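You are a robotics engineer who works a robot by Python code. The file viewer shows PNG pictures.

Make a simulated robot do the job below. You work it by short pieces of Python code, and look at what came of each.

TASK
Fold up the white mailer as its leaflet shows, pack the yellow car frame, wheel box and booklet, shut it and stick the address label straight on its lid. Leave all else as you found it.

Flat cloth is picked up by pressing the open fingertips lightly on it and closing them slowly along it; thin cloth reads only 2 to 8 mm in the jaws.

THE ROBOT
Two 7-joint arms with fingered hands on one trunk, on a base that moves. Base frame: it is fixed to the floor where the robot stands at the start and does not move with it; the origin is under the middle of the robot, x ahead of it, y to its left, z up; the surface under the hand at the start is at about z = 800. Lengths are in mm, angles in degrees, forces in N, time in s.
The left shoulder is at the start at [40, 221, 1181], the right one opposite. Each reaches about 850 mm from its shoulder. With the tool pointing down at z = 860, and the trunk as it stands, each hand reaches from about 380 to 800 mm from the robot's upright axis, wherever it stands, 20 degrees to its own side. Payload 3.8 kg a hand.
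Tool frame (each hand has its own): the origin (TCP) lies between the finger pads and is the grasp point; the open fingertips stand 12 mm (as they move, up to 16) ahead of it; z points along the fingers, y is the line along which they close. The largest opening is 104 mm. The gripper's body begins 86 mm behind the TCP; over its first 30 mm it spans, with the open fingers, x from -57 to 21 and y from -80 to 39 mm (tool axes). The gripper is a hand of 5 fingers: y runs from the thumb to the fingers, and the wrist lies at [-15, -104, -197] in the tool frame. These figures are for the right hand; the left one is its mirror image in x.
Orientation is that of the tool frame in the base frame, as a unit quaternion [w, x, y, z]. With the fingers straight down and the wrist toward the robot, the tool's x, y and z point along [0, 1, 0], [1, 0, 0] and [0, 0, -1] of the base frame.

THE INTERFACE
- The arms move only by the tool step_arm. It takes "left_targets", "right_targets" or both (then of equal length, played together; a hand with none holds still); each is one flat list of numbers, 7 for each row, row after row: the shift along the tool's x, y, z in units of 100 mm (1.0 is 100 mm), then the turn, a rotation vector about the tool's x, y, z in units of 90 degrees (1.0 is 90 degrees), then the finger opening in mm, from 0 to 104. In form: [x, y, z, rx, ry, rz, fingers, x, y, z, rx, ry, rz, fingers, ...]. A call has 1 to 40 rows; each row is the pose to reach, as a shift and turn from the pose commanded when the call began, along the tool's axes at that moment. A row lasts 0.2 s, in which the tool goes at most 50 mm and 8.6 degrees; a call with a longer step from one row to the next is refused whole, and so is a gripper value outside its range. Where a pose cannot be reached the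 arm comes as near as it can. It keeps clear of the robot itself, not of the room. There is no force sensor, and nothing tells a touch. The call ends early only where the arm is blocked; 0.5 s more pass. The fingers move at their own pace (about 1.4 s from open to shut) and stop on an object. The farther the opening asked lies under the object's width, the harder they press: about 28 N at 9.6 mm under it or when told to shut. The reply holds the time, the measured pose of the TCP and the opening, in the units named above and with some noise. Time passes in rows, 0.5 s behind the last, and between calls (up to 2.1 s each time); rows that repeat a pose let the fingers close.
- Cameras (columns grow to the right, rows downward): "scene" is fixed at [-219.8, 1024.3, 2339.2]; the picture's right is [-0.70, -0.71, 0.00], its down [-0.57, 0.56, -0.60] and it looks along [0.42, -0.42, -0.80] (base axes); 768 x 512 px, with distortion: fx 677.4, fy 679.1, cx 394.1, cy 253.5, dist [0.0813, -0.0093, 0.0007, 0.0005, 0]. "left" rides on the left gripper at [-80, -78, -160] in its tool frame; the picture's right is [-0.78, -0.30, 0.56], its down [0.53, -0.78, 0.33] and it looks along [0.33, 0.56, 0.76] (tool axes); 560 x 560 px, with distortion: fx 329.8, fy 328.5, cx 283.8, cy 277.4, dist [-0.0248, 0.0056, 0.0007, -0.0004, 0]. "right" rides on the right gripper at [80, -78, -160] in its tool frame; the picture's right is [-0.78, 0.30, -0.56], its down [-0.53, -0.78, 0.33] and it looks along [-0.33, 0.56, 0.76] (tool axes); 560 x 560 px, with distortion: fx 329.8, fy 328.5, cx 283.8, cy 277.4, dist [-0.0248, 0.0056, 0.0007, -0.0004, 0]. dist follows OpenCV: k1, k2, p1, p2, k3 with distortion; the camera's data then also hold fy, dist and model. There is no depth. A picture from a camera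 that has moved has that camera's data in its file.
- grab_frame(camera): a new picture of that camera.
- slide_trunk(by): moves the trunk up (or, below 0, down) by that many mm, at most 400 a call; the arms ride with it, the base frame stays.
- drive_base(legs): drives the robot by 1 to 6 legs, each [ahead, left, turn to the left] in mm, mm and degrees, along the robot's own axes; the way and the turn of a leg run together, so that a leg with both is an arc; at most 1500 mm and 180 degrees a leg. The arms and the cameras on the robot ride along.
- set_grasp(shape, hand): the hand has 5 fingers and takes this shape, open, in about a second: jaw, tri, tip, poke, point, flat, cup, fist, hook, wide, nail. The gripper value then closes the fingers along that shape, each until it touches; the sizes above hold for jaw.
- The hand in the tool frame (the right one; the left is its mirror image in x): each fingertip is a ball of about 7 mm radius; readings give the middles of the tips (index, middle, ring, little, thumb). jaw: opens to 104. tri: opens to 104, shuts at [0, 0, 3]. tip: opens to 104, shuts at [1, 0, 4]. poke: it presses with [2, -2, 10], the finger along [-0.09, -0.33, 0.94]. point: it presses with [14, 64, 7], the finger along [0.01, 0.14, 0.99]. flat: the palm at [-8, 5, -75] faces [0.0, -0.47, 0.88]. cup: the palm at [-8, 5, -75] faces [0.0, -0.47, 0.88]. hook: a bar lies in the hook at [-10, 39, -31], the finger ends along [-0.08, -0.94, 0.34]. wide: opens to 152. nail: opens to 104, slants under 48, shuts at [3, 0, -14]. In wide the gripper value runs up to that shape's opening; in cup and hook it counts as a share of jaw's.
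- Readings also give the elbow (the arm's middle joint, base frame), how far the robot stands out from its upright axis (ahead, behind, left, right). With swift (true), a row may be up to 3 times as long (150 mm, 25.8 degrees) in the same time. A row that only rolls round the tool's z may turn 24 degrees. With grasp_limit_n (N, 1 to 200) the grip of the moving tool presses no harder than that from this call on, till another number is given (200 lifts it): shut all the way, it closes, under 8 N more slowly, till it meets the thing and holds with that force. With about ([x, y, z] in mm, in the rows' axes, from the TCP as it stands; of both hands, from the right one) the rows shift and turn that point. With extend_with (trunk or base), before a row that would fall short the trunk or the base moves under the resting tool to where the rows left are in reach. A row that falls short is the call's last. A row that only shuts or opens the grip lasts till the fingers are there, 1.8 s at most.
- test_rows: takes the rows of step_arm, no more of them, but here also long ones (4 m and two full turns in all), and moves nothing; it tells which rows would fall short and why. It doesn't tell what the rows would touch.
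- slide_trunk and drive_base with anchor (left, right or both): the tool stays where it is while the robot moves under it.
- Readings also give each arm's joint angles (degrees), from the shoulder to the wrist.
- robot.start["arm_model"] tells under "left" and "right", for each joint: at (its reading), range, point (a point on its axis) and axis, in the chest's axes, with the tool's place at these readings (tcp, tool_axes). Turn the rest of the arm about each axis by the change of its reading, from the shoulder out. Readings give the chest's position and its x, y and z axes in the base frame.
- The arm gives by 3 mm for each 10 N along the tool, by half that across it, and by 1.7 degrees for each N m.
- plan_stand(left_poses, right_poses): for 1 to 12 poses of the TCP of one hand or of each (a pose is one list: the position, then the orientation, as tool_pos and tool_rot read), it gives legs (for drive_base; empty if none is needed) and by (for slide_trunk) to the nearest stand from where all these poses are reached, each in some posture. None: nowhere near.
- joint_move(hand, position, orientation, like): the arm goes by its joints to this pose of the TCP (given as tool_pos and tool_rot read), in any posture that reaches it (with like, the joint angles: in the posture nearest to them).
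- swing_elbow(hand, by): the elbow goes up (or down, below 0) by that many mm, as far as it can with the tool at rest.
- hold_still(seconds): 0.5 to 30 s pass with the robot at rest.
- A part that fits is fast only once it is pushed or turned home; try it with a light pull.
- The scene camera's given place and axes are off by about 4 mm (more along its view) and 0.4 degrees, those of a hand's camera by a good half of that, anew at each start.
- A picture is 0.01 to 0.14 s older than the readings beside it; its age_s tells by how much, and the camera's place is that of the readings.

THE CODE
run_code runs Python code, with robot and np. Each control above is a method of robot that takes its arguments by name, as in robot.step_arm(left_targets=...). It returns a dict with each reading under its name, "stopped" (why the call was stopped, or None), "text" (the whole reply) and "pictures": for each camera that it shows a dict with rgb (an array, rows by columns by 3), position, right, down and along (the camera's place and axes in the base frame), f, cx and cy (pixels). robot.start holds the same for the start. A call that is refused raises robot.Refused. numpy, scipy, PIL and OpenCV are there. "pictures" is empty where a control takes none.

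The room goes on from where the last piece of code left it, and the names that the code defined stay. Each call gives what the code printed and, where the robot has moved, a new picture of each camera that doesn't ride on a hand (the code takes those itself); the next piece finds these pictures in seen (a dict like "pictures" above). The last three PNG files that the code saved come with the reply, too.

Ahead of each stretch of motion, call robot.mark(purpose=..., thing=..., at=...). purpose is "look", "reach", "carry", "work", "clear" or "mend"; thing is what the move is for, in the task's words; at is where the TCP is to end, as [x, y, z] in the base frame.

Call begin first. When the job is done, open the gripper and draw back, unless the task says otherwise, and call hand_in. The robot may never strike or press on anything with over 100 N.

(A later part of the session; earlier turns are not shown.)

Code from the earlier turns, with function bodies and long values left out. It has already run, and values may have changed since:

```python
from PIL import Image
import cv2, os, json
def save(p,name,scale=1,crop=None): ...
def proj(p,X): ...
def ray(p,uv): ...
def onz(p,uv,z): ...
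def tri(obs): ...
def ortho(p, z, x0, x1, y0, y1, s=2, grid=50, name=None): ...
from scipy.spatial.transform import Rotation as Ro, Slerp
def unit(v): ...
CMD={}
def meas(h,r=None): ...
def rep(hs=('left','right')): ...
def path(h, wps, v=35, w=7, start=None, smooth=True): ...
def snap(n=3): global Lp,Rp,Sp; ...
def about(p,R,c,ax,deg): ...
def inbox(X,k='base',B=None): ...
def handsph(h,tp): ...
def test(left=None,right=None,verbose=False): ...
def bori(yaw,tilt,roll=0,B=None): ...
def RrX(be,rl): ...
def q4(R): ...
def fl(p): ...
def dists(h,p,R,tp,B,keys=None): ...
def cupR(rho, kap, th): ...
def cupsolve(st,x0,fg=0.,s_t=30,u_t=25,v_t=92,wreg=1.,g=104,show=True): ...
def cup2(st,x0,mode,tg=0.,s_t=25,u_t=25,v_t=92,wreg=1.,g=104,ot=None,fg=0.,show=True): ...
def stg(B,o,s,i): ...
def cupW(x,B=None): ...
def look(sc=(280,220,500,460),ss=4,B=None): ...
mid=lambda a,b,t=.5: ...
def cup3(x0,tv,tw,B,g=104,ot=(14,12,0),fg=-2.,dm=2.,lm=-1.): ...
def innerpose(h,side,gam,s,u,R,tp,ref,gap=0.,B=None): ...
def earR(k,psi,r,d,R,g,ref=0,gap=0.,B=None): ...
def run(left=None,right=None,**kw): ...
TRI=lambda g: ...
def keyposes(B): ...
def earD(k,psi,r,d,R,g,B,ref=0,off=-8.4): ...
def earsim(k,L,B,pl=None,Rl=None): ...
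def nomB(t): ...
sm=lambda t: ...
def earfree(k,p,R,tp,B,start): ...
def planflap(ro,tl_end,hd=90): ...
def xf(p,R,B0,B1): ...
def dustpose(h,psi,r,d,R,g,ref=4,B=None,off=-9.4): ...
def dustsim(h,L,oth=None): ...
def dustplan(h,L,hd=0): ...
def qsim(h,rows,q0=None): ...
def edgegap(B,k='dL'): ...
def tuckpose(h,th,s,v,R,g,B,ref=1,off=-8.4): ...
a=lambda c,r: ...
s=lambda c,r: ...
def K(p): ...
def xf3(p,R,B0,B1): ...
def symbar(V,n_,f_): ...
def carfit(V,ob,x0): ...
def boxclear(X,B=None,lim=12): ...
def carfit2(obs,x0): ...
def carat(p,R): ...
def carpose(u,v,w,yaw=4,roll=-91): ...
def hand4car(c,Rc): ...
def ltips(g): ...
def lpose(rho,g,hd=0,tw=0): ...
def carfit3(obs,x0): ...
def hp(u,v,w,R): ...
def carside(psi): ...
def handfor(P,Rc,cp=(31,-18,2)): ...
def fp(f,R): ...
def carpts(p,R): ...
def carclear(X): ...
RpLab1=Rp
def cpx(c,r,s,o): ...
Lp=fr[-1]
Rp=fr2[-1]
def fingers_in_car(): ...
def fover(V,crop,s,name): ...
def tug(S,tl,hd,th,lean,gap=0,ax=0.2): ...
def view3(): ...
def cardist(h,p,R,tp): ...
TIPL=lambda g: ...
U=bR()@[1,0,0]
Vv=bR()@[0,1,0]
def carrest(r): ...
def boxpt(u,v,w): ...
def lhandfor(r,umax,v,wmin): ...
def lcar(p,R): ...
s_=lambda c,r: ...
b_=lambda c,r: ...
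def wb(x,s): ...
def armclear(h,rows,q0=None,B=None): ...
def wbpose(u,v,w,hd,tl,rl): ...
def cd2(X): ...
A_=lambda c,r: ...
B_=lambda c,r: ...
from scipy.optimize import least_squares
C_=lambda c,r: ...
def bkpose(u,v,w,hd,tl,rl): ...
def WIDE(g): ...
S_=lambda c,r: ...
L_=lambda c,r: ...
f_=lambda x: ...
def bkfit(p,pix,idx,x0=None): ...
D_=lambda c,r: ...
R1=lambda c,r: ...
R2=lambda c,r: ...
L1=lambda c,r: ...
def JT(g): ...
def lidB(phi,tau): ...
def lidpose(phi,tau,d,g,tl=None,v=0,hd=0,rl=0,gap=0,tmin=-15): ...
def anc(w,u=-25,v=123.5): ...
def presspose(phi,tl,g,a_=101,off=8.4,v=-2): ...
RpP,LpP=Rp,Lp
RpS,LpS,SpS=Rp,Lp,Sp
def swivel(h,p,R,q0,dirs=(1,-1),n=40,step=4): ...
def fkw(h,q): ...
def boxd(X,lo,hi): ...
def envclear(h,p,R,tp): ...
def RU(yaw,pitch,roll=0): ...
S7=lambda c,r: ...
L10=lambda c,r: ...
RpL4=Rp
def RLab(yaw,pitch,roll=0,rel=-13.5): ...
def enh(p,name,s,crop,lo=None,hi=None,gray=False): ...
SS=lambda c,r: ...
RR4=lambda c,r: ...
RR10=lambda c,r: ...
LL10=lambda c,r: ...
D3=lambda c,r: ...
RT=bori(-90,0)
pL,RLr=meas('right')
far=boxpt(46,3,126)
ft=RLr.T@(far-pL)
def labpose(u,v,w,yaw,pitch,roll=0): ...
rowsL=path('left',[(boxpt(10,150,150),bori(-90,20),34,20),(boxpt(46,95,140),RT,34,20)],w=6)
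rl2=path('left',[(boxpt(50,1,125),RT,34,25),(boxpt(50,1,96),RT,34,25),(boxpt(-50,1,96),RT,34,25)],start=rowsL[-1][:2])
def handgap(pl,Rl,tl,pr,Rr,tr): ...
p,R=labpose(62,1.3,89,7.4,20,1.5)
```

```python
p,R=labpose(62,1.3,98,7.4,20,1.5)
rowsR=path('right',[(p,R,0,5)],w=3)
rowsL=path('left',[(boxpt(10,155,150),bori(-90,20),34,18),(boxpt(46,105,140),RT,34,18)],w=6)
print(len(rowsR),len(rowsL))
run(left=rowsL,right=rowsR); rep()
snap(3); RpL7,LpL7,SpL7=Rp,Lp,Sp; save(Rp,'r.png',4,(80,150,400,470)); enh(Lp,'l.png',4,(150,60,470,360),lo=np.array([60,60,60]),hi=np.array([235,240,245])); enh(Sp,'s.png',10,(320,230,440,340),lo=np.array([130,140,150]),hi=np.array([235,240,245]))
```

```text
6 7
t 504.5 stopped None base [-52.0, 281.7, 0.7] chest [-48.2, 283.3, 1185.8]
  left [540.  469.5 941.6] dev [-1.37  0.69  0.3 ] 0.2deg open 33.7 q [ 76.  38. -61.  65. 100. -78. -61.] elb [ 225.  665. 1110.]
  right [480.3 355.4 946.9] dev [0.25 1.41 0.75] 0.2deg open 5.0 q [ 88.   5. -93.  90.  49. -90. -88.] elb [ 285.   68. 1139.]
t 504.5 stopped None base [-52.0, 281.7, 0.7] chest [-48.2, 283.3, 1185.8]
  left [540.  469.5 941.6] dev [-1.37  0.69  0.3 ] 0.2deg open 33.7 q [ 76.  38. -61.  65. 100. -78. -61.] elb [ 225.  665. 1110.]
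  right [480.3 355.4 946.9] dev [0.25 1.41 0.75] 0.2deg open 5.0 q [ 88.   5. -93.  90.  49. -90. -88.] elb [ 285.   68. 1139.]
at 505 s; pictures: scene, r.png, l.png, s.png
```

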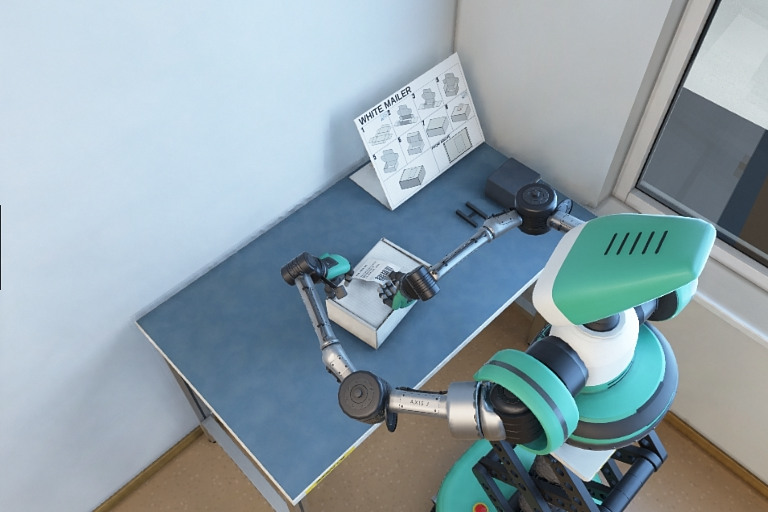

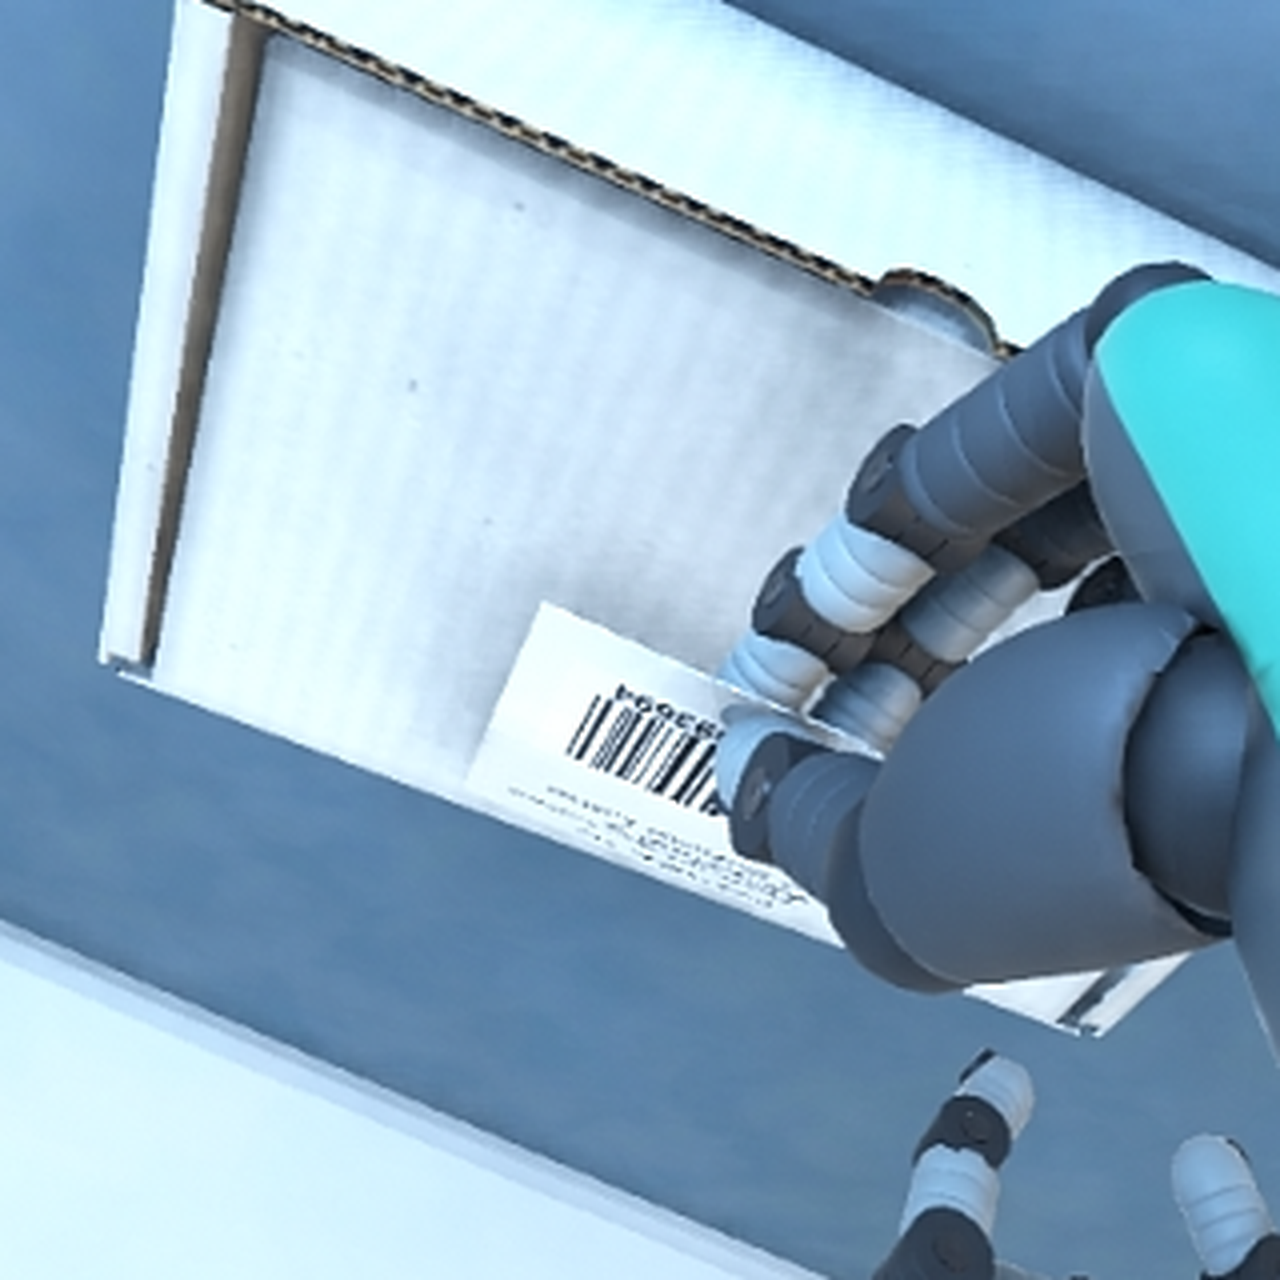

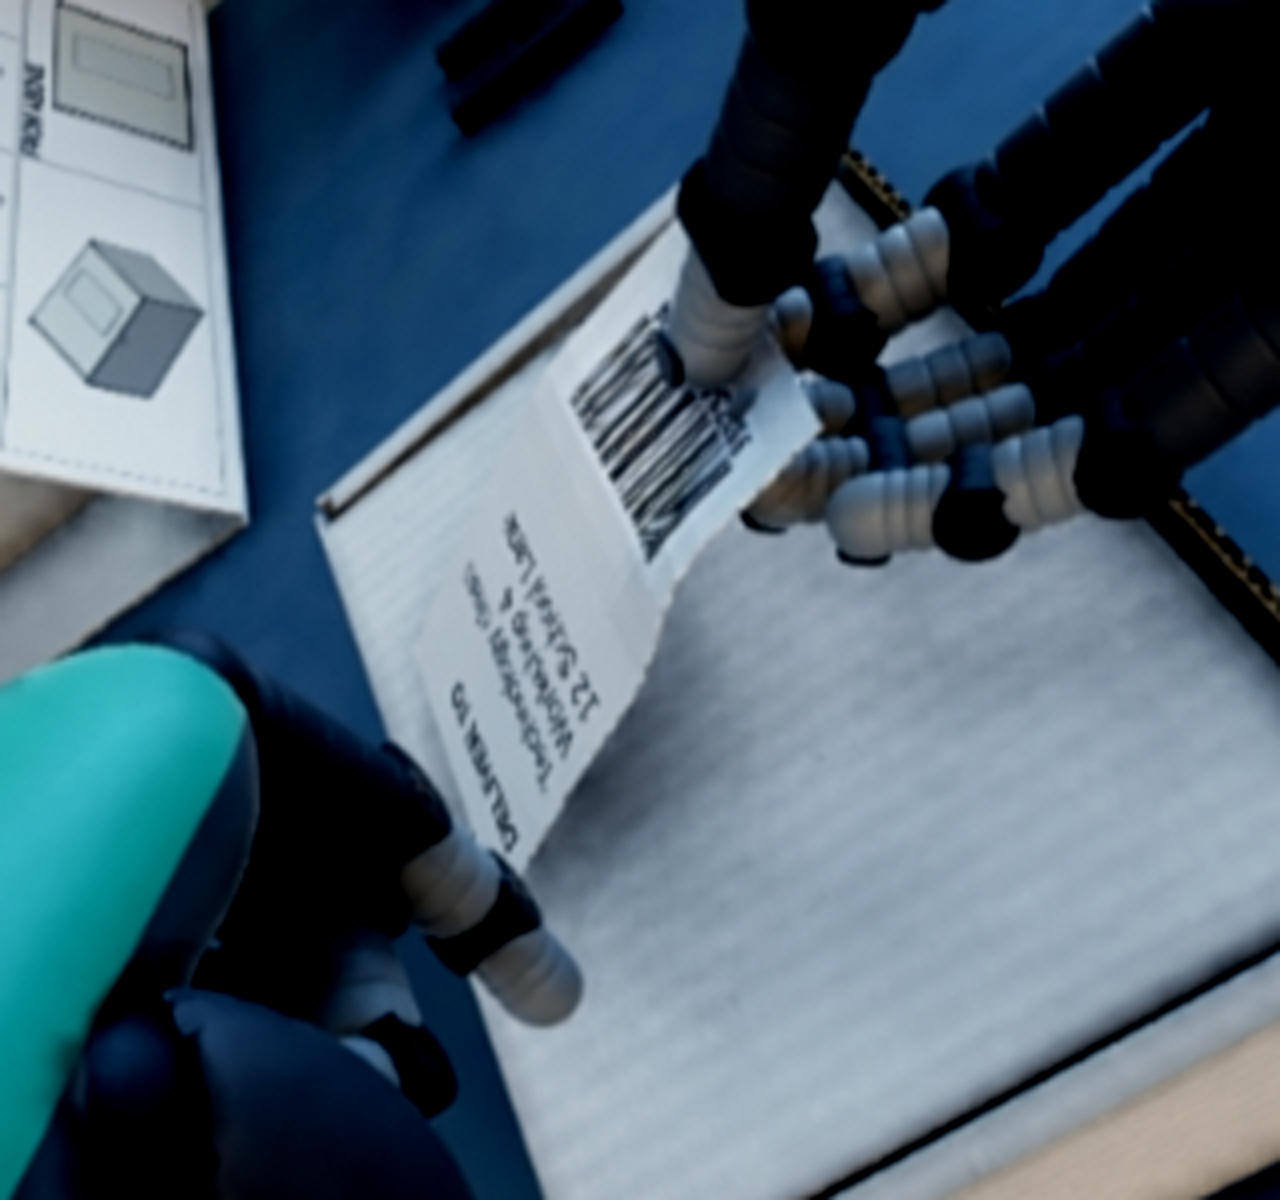

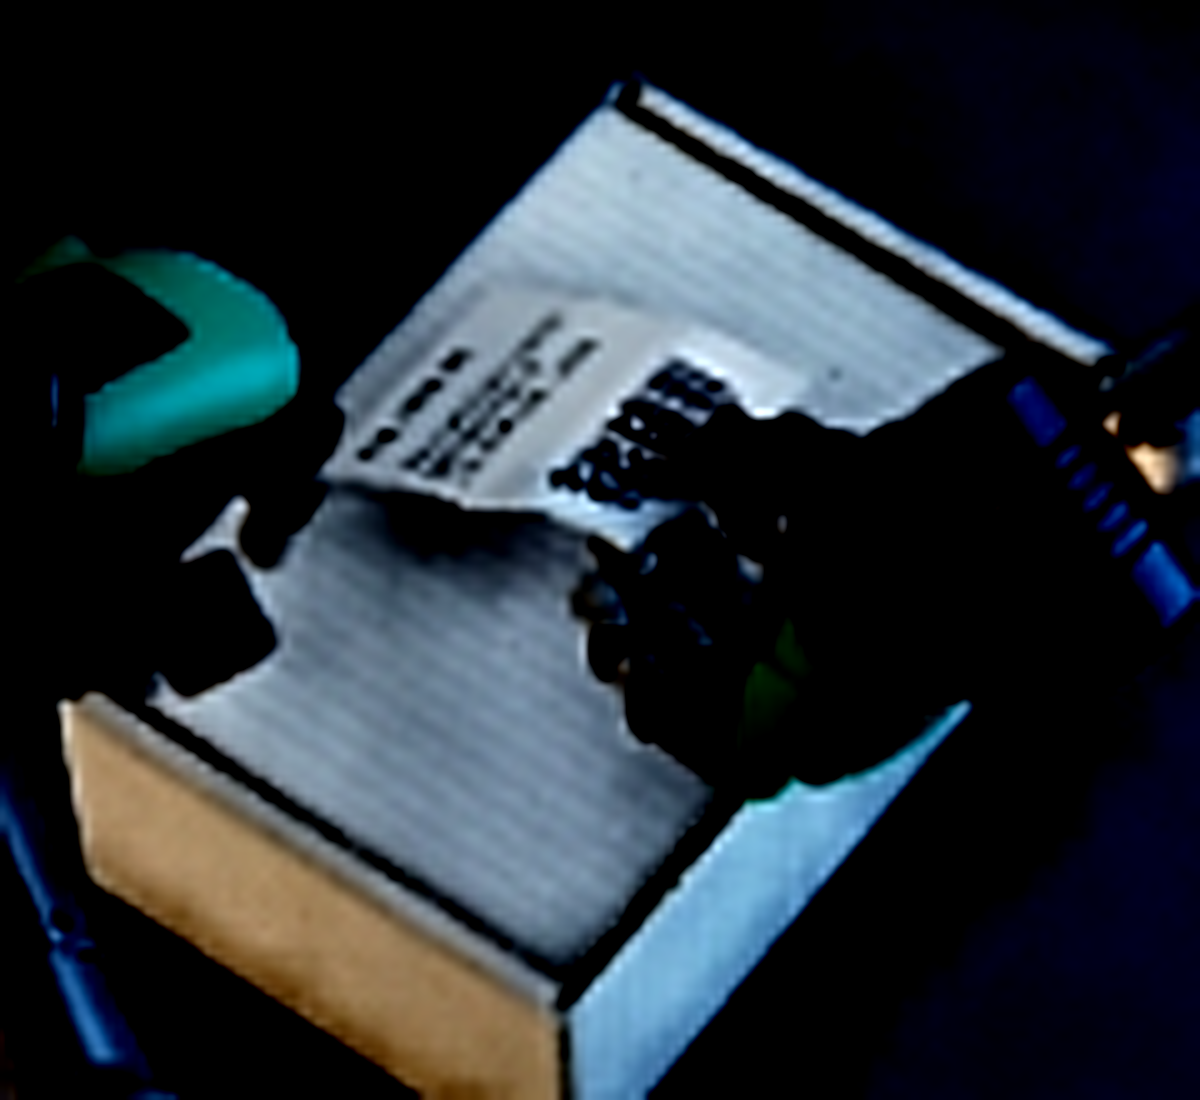

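```python
LL4=lambda c,r: cpx(c,r,4,(150,60))
def lidpt(u,v): return boxpt(u,v,89.4-(80-u)/153.5*5.7)
def camadj(p,x):
    M=Ro.from_rotvec(np.radians(x[3:6])).as_matrix();q=dict(p);q['position']=p['position']+x[:3]
    for k in ('right','down','along'): q[k]=M@np.asarray(p[k])
    return q
def linedist(q,A,B_,uv):
    r=ray(q,uv)[0];n=unit(np.cross(A-q['position'],B_-q['position']));return r@n*q['f']
def bundle(cams,lidP,lidL,labP,labL,X0,show=True):
    names=list(X0);sig={'R':(2.5,.3),'L':(2.5,.3),'S':(5,.4)};ck=list(cams)
    def unpack(x):
        C={k:camadj(cams[k],x[6*i:6*i+6]) for i,k in enumerate(ck)};o=6*len(ck);l=x[o:o+6]
        c,s_=np.cos(np.radians(l[2])),np.sin(np.radians(l[2]))
        def LP(a_,b_):
            uu=a_*l[3]/2;vv=b_*l[4]/2;return boxpt(l[0]+c*uu-s_*vv,l[1]+s_*uu+c*vv,89.4-(1-a_)/2*l[5])
        return C,l,LP,{n:x[o+6+3*i:o+9+3*i] for i,n in enumerate(names)}
    def res(x):
        C,l,LP,X=unpack(x);r=[]
        for i,k in enumerate(ck): r+=list(x[6*i:6*i+3]/sig[k][0]*.6)+list(x[6*i+3:6*i+6]/sig[k][1]*.6)
        r+=[(l[3]-155)/3,(l[4]-225)/3,(l[5]-5.5)/2]
        for k,ab,uv in lidP: r+=list(proj(C[k],LP(*ab))[0]-uv)
        for k,ab,cd,uv in lidL: r.append(linedist(C[k],LP(*ab),LP(*cd),uv))
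        for k,n,uv in labP: r+=list(proj(C[k],boxpt(*X[n]))[0]-uv)
        for k,n,m,uv in labL: r.append(linedist(C[k],boxpt(*X[n]),boxpt(*X[m]),uv))
        for n in names: r+=list((X[n]-X0[n])/60)
        return np.array(r)
    r=least_squares(res,np.r_[np.zeros(6*len(ck)),3,1,0,155,225,5.5,np.concatenate([X0[n] for n in names])])
    C,l,LP,X=unpack(r.x);print('lid',l.round(1),'maxres',np.abs(r.fun).max().round(2))
    c,s_=np.cos(np.radians(l[2])),np.sin(np.radians(l[2]));Y={}
    for n in names:
        d=X[n][:2]-l[:2];Y[n]=np.array([c*d[0]+s_*d[1],-s_*d[0]+c*d[1],X[n][2]]);print(n,'rel. lid centre',Y[n].round(1))
    return Y,l,C
lidP=[('R',(1,-1),RR4(153,683)),('R',(1,1),RR4(1063,1020)),('R',(-1,-1),RR4(268,40)),('L',(1,-1),LL4(328,524)),('L',(-1,-1),LL4(838,180)),('S',(1,-1),SS(605,107)),('S',(-1,1),SS(556,975))]
lidL=[('L',(1,-1),(1,1),LL4(385,735)),('L',(1,-1),(1,1),LL4(545,1195)),('L',(1,1),(-1,1),LL4(810,1193)),('L',(1,1),(-1,1),LL4(1275,940)),('L',(-1,-1),(-1,1),LL4(1275,655)),('S',(1,-1),(1,1),SS(340,388)),('S',(1,1),(-1,1),SS(200,733)),('R',(-1,-1),(-1,1),RR4(950,343))]
labP=[('R','nearR',RR4(543,600)),('S','nearR',SS(815,385)),('R','farR',RR4(468,780)),('L','farR',LL4(414,652)),('S','farR',SS(490,283)),('S','farL',SS(325,476)),('L','nearL',LL4(823,428)),('S','nearL',SS(630,552))]
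labL=[('L','farR','farL',LL4(470,800)),('R','farR','farL',RR4(700,880))]
X0={'nearR':np.array([-40,-37,146.]),'nearL':np.array([-40,37,146.]),'farR':np.array([62,-37,98.]),'farL':np.array([62,37,98.])}
Y,l,C=bundle({'R':Rp,'L':Lp,'S':Sp},lidP,lidL,labP,labL[:1],X0)
enh(Rp,'r.png',10,(180,290,300,400),lo=np.array([190,200,215]),hi=np.array([255,255,255])); enh(Lp,'l.png',8,(225,170,330,310),lo=np.array([130,135,140]),hi=np.array([215,220,225]))
```

```text
lid [  2.5  -0.7   0.8 153.9 223.6   9.6] maxres 4.13
nearR rel. lid centre [-45.9 -38.3 141.7]
nearL rel. lid centre [-38.5  31.8 147.7]
farR rel. lid centre [ 61.1 -41.3  96.2]
farL rel. lid centre [60.9 33.2 96. ]
at 505 s; pictures: r.png, l.png
```

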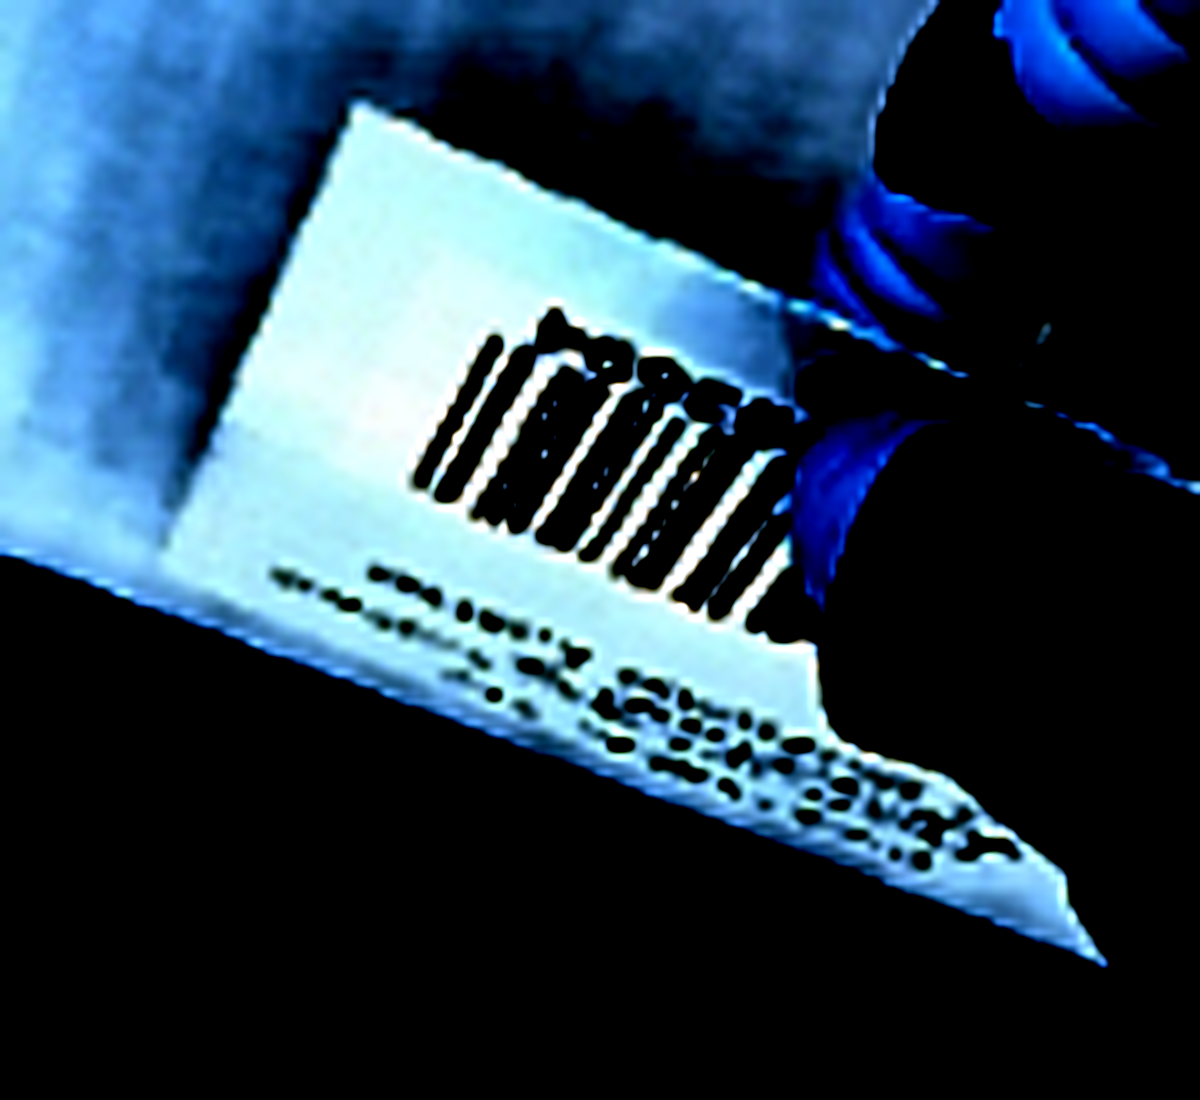

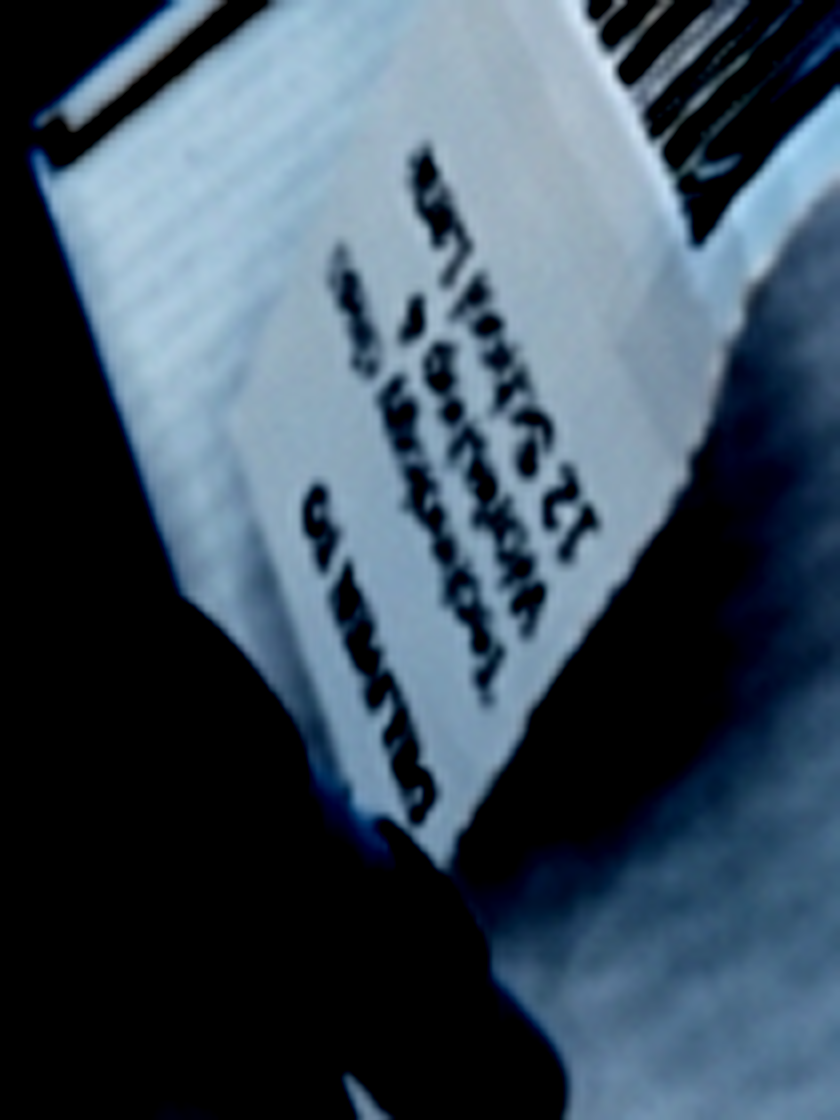

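```python
L8=lambda c,r: cpx(c,r,8,(225,170)); R10=lambda c,r: cpx(c,r,10,(180,290))
def showres(Y,l,C,lidP,lidL,labP):
    c,s_=np.cos(np.radians(l[2])),np.sin(np.radians(l[2]))
    def LP(a_,b_):
        uu=a_*l[3]/2;vv=b_*l[4]/2;return boxpt(l[0]+c*uu-s_*vv,l[1]+s_*uu+c*vv,89.4-(1-a_)/2*l[5])
    print([(k,ab,(proj(C[k],LP(*ab))[0]-uv).round(1).tolist()) for k,ab,uv in lidP])
    print([(k,ab,cd,round(linedist(C[k],LP(*ab),LP(*cd),uv),1)) for k,ab,cd,uv in lidL])
    print([(k,n,(proj(C[k],boxpt(l[0]+c*Y[n][0]-s_*Y[n][1],l[1]+s_*Y[n][0]+c*Y[n][1],Y[n][2]))[0]-uv).round(1).tolist()) for k,n,uv in labP])
labP=[('R','nearR',R10(355,98)),('S','nearR',SS(815,385)),('R','farR',R10(162,553)),('L','farR',L8(228,420)),('S','farR',SS(490,283)),('S','farL',SS(325,476)),('L','farL',L8(394,950)),('L','nearL',LL4(823,428)),('S','nearL',SS(630,552))]
Y,l,C=bundle({'R':Rp,'L':Lp,'S':Sp},lidP,lidL,labP,[],X0); showres(Y,l,C,lidP,lidL,labP)
save(Lp,'l.png',3,(150,60,560,470))
```

```text
lid [  2.4  -0.6   0.8 153.8 223.4   9.5] maxres 4.1
nearR rel. lid centre [-45.4 -38.5 141.2]
nearL rel. lid centre [-38.4  32.2 148.1]
farR rel. lid centre [ 60.9 -41.8  96.6]
farL rel. lid centre [68.2 28.  86.5]
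[('R', (1, -1), [0.9, 1.4]), ('R', (1, 1), [-1.8, -0.1]), ('R', (-1, -1), [0.6, -0.5]), ('L', (1, -1), [0.6, 1.2]), ('L', (-1, -1), [-4.1, -3.1]), ('S', (1, -1), [-0.1, -0.2]), ('S', (-1, 1), [1.1, 1.2])]
[('L', (1, -1), (1, 1), np.float64(2.6)), ('L', (1, -1), (1, 1), np.float64(-0.4)), ('L', (1, 1), (-1, 1), np.float64(0.9)), ('L', (1, 1), (-1, 1), np.float64(-2.1)), ('L', (-1, -1), (-1, 1), np.float64(-1.3)), ('S', (1, -1), (1, 1), np.float64(0.1)), ('S', (1, 1), (-1, 1), np.float64(-0.5)), ('R', (-1, -1), (-1, 1), np.float64(1.4))]
[('R', 'nearR', [-0.0, 0.0]), ('S', 'nearR', [0.0, 0.1]), ('R', 'farR', [-0.8, 0.8]), ('L', 'farR', [1.0, 0.5]), ('S', 'farR', [0.5, 0.1]), ('S', 'farL', [-1.1, -0.8]), ('L', 'farL', [0.4, -0.2]), ('L', 'nearL', [0.2, 0.1]), ('S', 'nearL', [-0.1, -0.9])]
at 505 s; pictures: l.png
```

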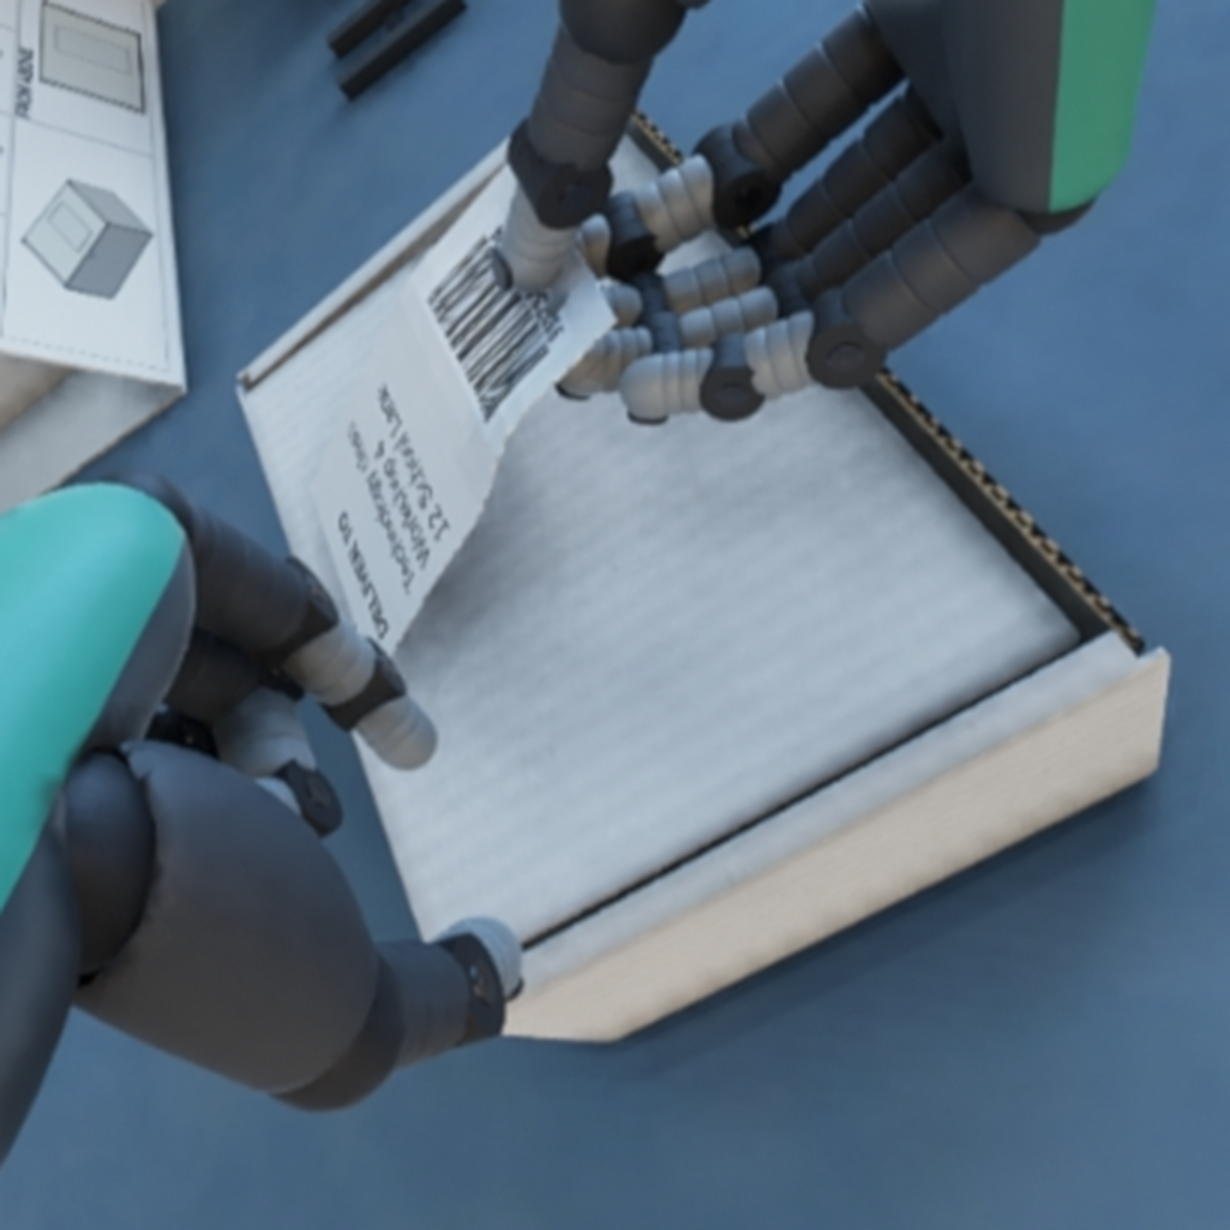

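```python
LL3=lambda c,r: cpx(c,r,3,(150,60))
lidP=[('R',(1,-1),RR4(155,684)),('R',(1,1),RR4(1063,1020)),('R',(-1,-1),RR4(268,40)),('L',(1,-1),L8(48,178)),('L',(-1,1),LL3(1082,637)),('S',(1,-1),SS(605,107)),('S',(-1,1),SS(556,975))]
lidL=[('L',(1,-1),(1,1),L8(178,592)),('L',(1,-1),(1,1),LL3(424,940)),('L',(1,1),(-1,1),LL3(525,943)),('L',(-1,-1),(-1,1),LL3(862,390)),('L',(-1,-1),(-1,1),LL3(628,135)),('S',(1,-1),(1,1),SS(340,388)),('S',(1,1),(-1,1),SS(200,733)),('R',(-1,-1),(-1,1),RR4(950,343))]
labP=[('R','nearR',R10(355,98)),('S','nearR',SS(815,385)),('R','farR',R10(162,553)),('L','farR',L8(228,420)),('S','farR',SS(490,283)),
('R','t3r',R10(372,573)),('L','t3r',L8(418,150)),('S','t3r',SS(596,342)),('R','t1r',R10(272,575)),('L','t1r',L8(335,250)),('S','t1r',SS(558,315)),('R','t1l',R10(1015,850)),('L','t1l',L8(490,700)),('S','t1l',SS(408,468)),
('R','t0r',R10(450,675)),('L','t0r',L8(312,492)),('S','t0r',SS(466,352)),('R','t0l',R10(925,860)),('L','t0l',L8(425,820)),('S','t0l',SS(364,458)),('R','bcR',R10(420,485)),('L','bcR',LL4(572,405)),('S','bcR',SS(672,362))]
X0={n:np.array([30,0,110.]) for n in ['nearR','farR','t3r','t1r','t1l','t0r','t0l','bcR']}
Y,l,C=bundle({'R':Rp,'L':Lp,'S':Sp},lidP,lidL,labP,[],X0); showres(Y,l,C,lidP,lidL,labP)
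# the same points on the flat label (scene picture on the dispenser)
ortho(RpL4,878,415,560,-245,-145,s=7,grid=0,name='a.png'); ortho(RpLab1,878,415,560,-245,-145,s=7,grid=0,name='b.png')
```

```text
lid [  3.5   3.4   0.5 154.1 224.4   4.2] maxres 1.17
nearR rel. lid centre [-43.9 -40.5 141.5]
farR rel. lid centre [ 59.6 -42.2  97.6]
t3r rel. lid centre [ 16.5 -27.  124.5]
t1r rel. lid centre [ 32.4 -33.3 115.8]
t1l rel. lid centre [ 35.5  29.3 114.2]
t0r rel. lid centre [ 49.4 -16.3 106. ]
t0l rel. lid centre [ 51.8  27.6 104.5]
bcR rel. lid centre [ -7.4 -27.4 135.2]
[('R', (1, -1), [0.2, 0.5]), ('R', (1, 1), [-0.7, 0.4]), ('R', (-1, -1), [-0.2, -0.3]), ('L', (1, -1), [-0.3, 0.5]), ('L', (-1, 1), [0.5, 0.5]), ('S', (1, -1), [0.0, -0.2]), ('S', (-1, 1), [0.5, 0.5])]
[('L', (1, -1), (1, 1), np.float64(0.8)), ('L', (1, -1), (1, 1), np.float64(0.5)), ('L', (1, 1), (-1, 1), np.float64(0.7)), ('L', (-1, -1), (-1, 1), np.float64(-0.4)), ('L', (-1, -1), (-1, 1), np.float64(-0.2)), ('S', (1, -1), (1, 1), np.float64(-0.0)), ('S', (1, 1), (-1, 1), np.float64(-0.7)), ('R', (-1, -1), (-1, 1), np.float64(-0.3))]
[('R', 'nearR', [0.1, -0.1]), ('S', 'nearR', [-0.1, -0.5]), ('R', 'farR', [-0.2, 0.3]), ('L', 'farR', [0.2, 0.3]), ('S', 'farR', [1.0, 0.1]), ('R', 't3r', [0.3, -0.3]), ('L', 't3r', [-0.4, -0.2]), ('S', 't3r', [-0.3, -0.2]), ('R', 't1r', [0.2, -0.2]), ('L', 't1r', [-0.4, -0.1]), ('S', 't1r', [0.2, -0.0]), ('R', 't1l', [-0.8, 0.6]), ('L', 't1l', [0.9, 0.1]), ('S', 't1l', [-0.4, 0.4]), ('R', 't0r', [0.2, -0.1]), ('L', 't0r', [-0.2, 0.0]), ('S', 't0r', [0.4, -0.4]), ('R', 't0l', [0.6, -0.5]), ('L', 't0l', [-0.7, -0.3]), ('S', 't0l', [-0.4, 0.0]), ('R', 'bcR', [0.3, -0.3]), ('L', 'bcR', [-0.4, -0.2]), ('S', 'bcR', [-0.4, -0.3])]
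at 505 s; pictures: a.png, b.png
```

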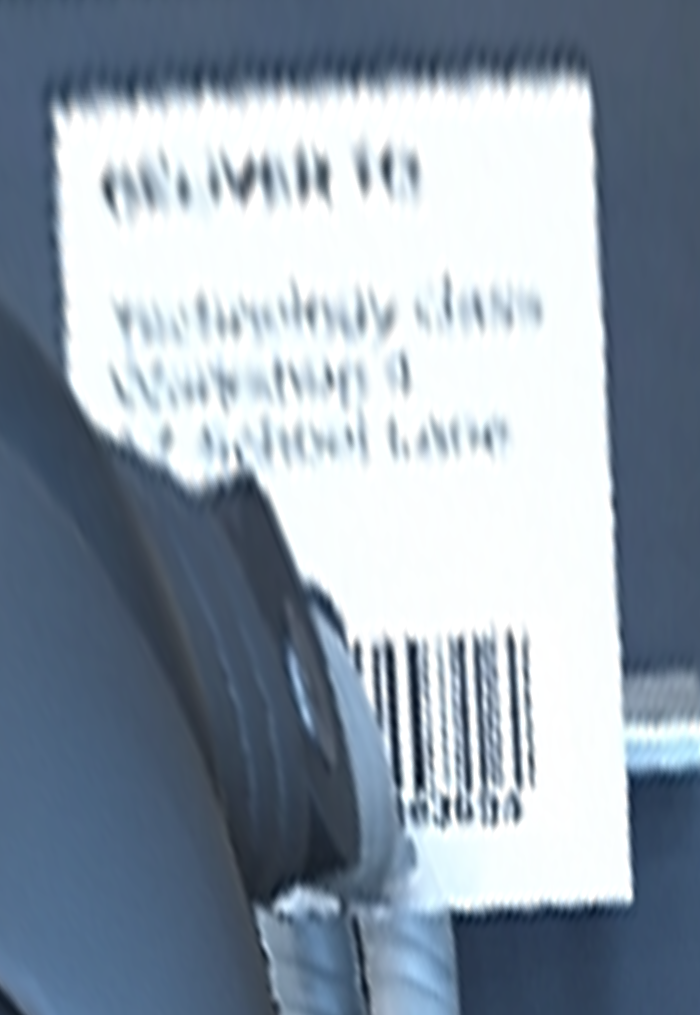

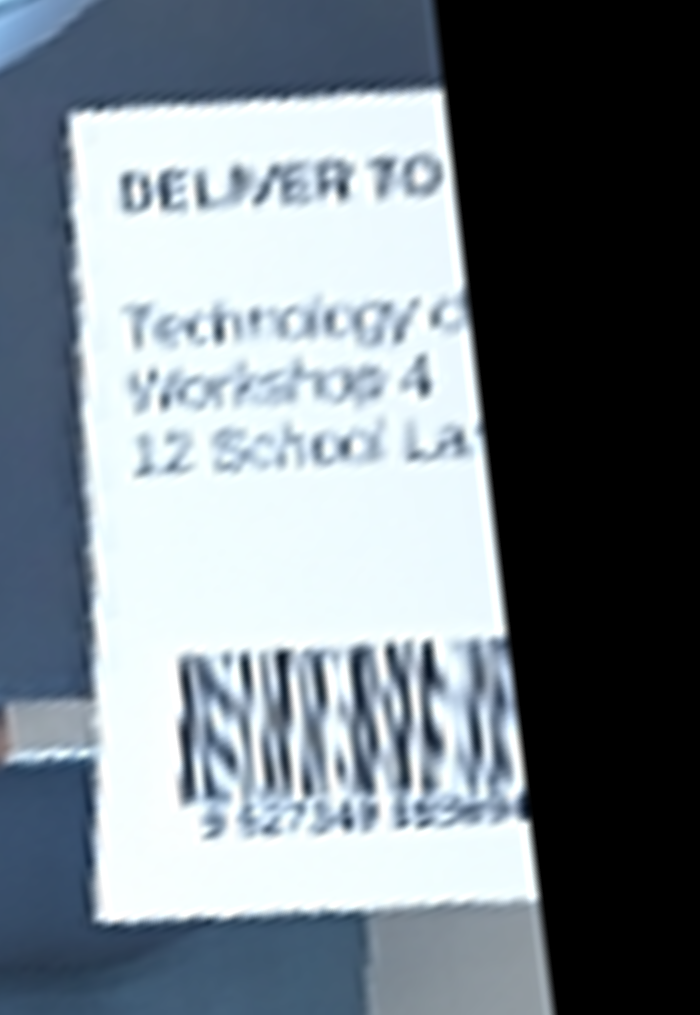

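```python
def rel(X):
    X=inbox(X);c,s_=np.cos(np.radians(l[2])),np.sin(np.radians(l[2]));d=X[:2]-l[:2];return np.array([c*d[0]+s_*d[1],-s_*d[0]+c*d[1],X[2]]).round(1)
for wl in (97.6,95.5,93.5):
    print(wl,'L',rel(onz(C['L'],[L8(228,420)],801.3+97.6)[0]),rel(onz(C['L'],[L8(394,950)],801.3+wl)[0]),'S',rel(onz(C['S'],[SS(490,283)],801.3+97.6)[0]),rel(onz(C['S'],[SS(325,476)],801.3+wl)[0]))
for w_ in (143,146,149): print('nearL',rel(onz(C['L'],[LL4(823,428)],801.3+w_)[0]))
print('TCP',rel(meas('right')[0]), inbox(meas('right')[0]))
```

```text
97.6 L [ 59.8 -42.8  97.6] [63.  34.3 97.6] S [ 62.  -41.1  97.6] [58.9 33.7 97.6]
95.5 L [ 59.8 -42.8  97.6] [64.  32.7 95.5] S [ 62.  -41.1  97.6] [59.9 32.6 95.5]
93.5 L [ 59.8 -42.8  97.6] [65.  31.3 93.5] S [ 62.  -41.1  97.6] [60.8 31.6 93.5]
nearL [-41.2  26.3 143. ]
nearL [-41.1  29.2 146. ]
nearL [-41.   32.2 149. ]
TCP [-35.8  -0.4 145.6] [-32.29   2.72 145.6 ]
at 505 s; pictures: none, as the robot has not moved
```

```python
p,R=CMD['right']; cfar=boxpt(64.5,-0.3,97.5)
p2,R2=about(p,R,cfar,[0,0,1],1.5); p2=p2+4.2*Vv-4*U
rowsR=path('right',[(p2-[0,0,2.5],R2,0,3.5),(p2-[0,0,9.5],R2,0,3)],w=3)
rowsL=path('left',[(boxpt(50,62,138),RT,34,9)])
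print(len(rowsR),len(rowsL),envclear('right',*rowsR[-1][:2],JT(0)))
run(left=rowsL,right=rowsR); rep()
snap(3); RpL8,LpL8,SpL8=Rp,Lp,Sp; enh(Rp,'r.png',5,(90,200,380,430),lo=np.array([150,160,175]),hi=np.array([255,255,255])); save(Lp,'l.png',3,(150,60,560,560)); enh(Sp,'s.png',10,(320,230,440,340),lo=np.array([130,140,150]),hi=np.array([235,240,245]))
```

```text
4 5 {'table': 103, 'disp': 461, 'label': 474, 'wall': 574, 'stand': 369, 'box': 12}
t 506.0 stopped None base [-52.0, 281.6, 0.7] chest [-48.2, 283.3, 1185.8]
  left [551.6 426.3 939.9] dev [-0.54 -0.68  0.6 ] 0.2deg open 33.7 q [ 77.  32. -62.  61.  98. -77. -59.] elb [ 241.  642. 1108.]
  right [475.8 356.2 936.7] dev [-0.02  1.21  0.05] 0.3deg open 3.7 q [ 87.   6. -94.  91.  48. -89. -88.] elb [ 282.   67. 1129.]
t 506.0 stopped None base [-52.0, 281.6, 0.7] chest [-48.2, 283.3, 1185.8]
  left [551.6 426.3 939.9] dev [-0.54 -0.68  0.6 ] 0.2deg open 33.7 q [ 77.  32. -62.  61.  98. -77. -59.] elb [ 241.  642. 1108.]
  right [475.8 356.2 936.7] dev [-0.02  1.21  0.05] 0.3deg open 3.7 q [ 87.   6. -94.  91.  48. -89. -88.] elb [ 282.   67. 1129.]
at 506 s; pictures: scene, r.png, l.png, s.png
```

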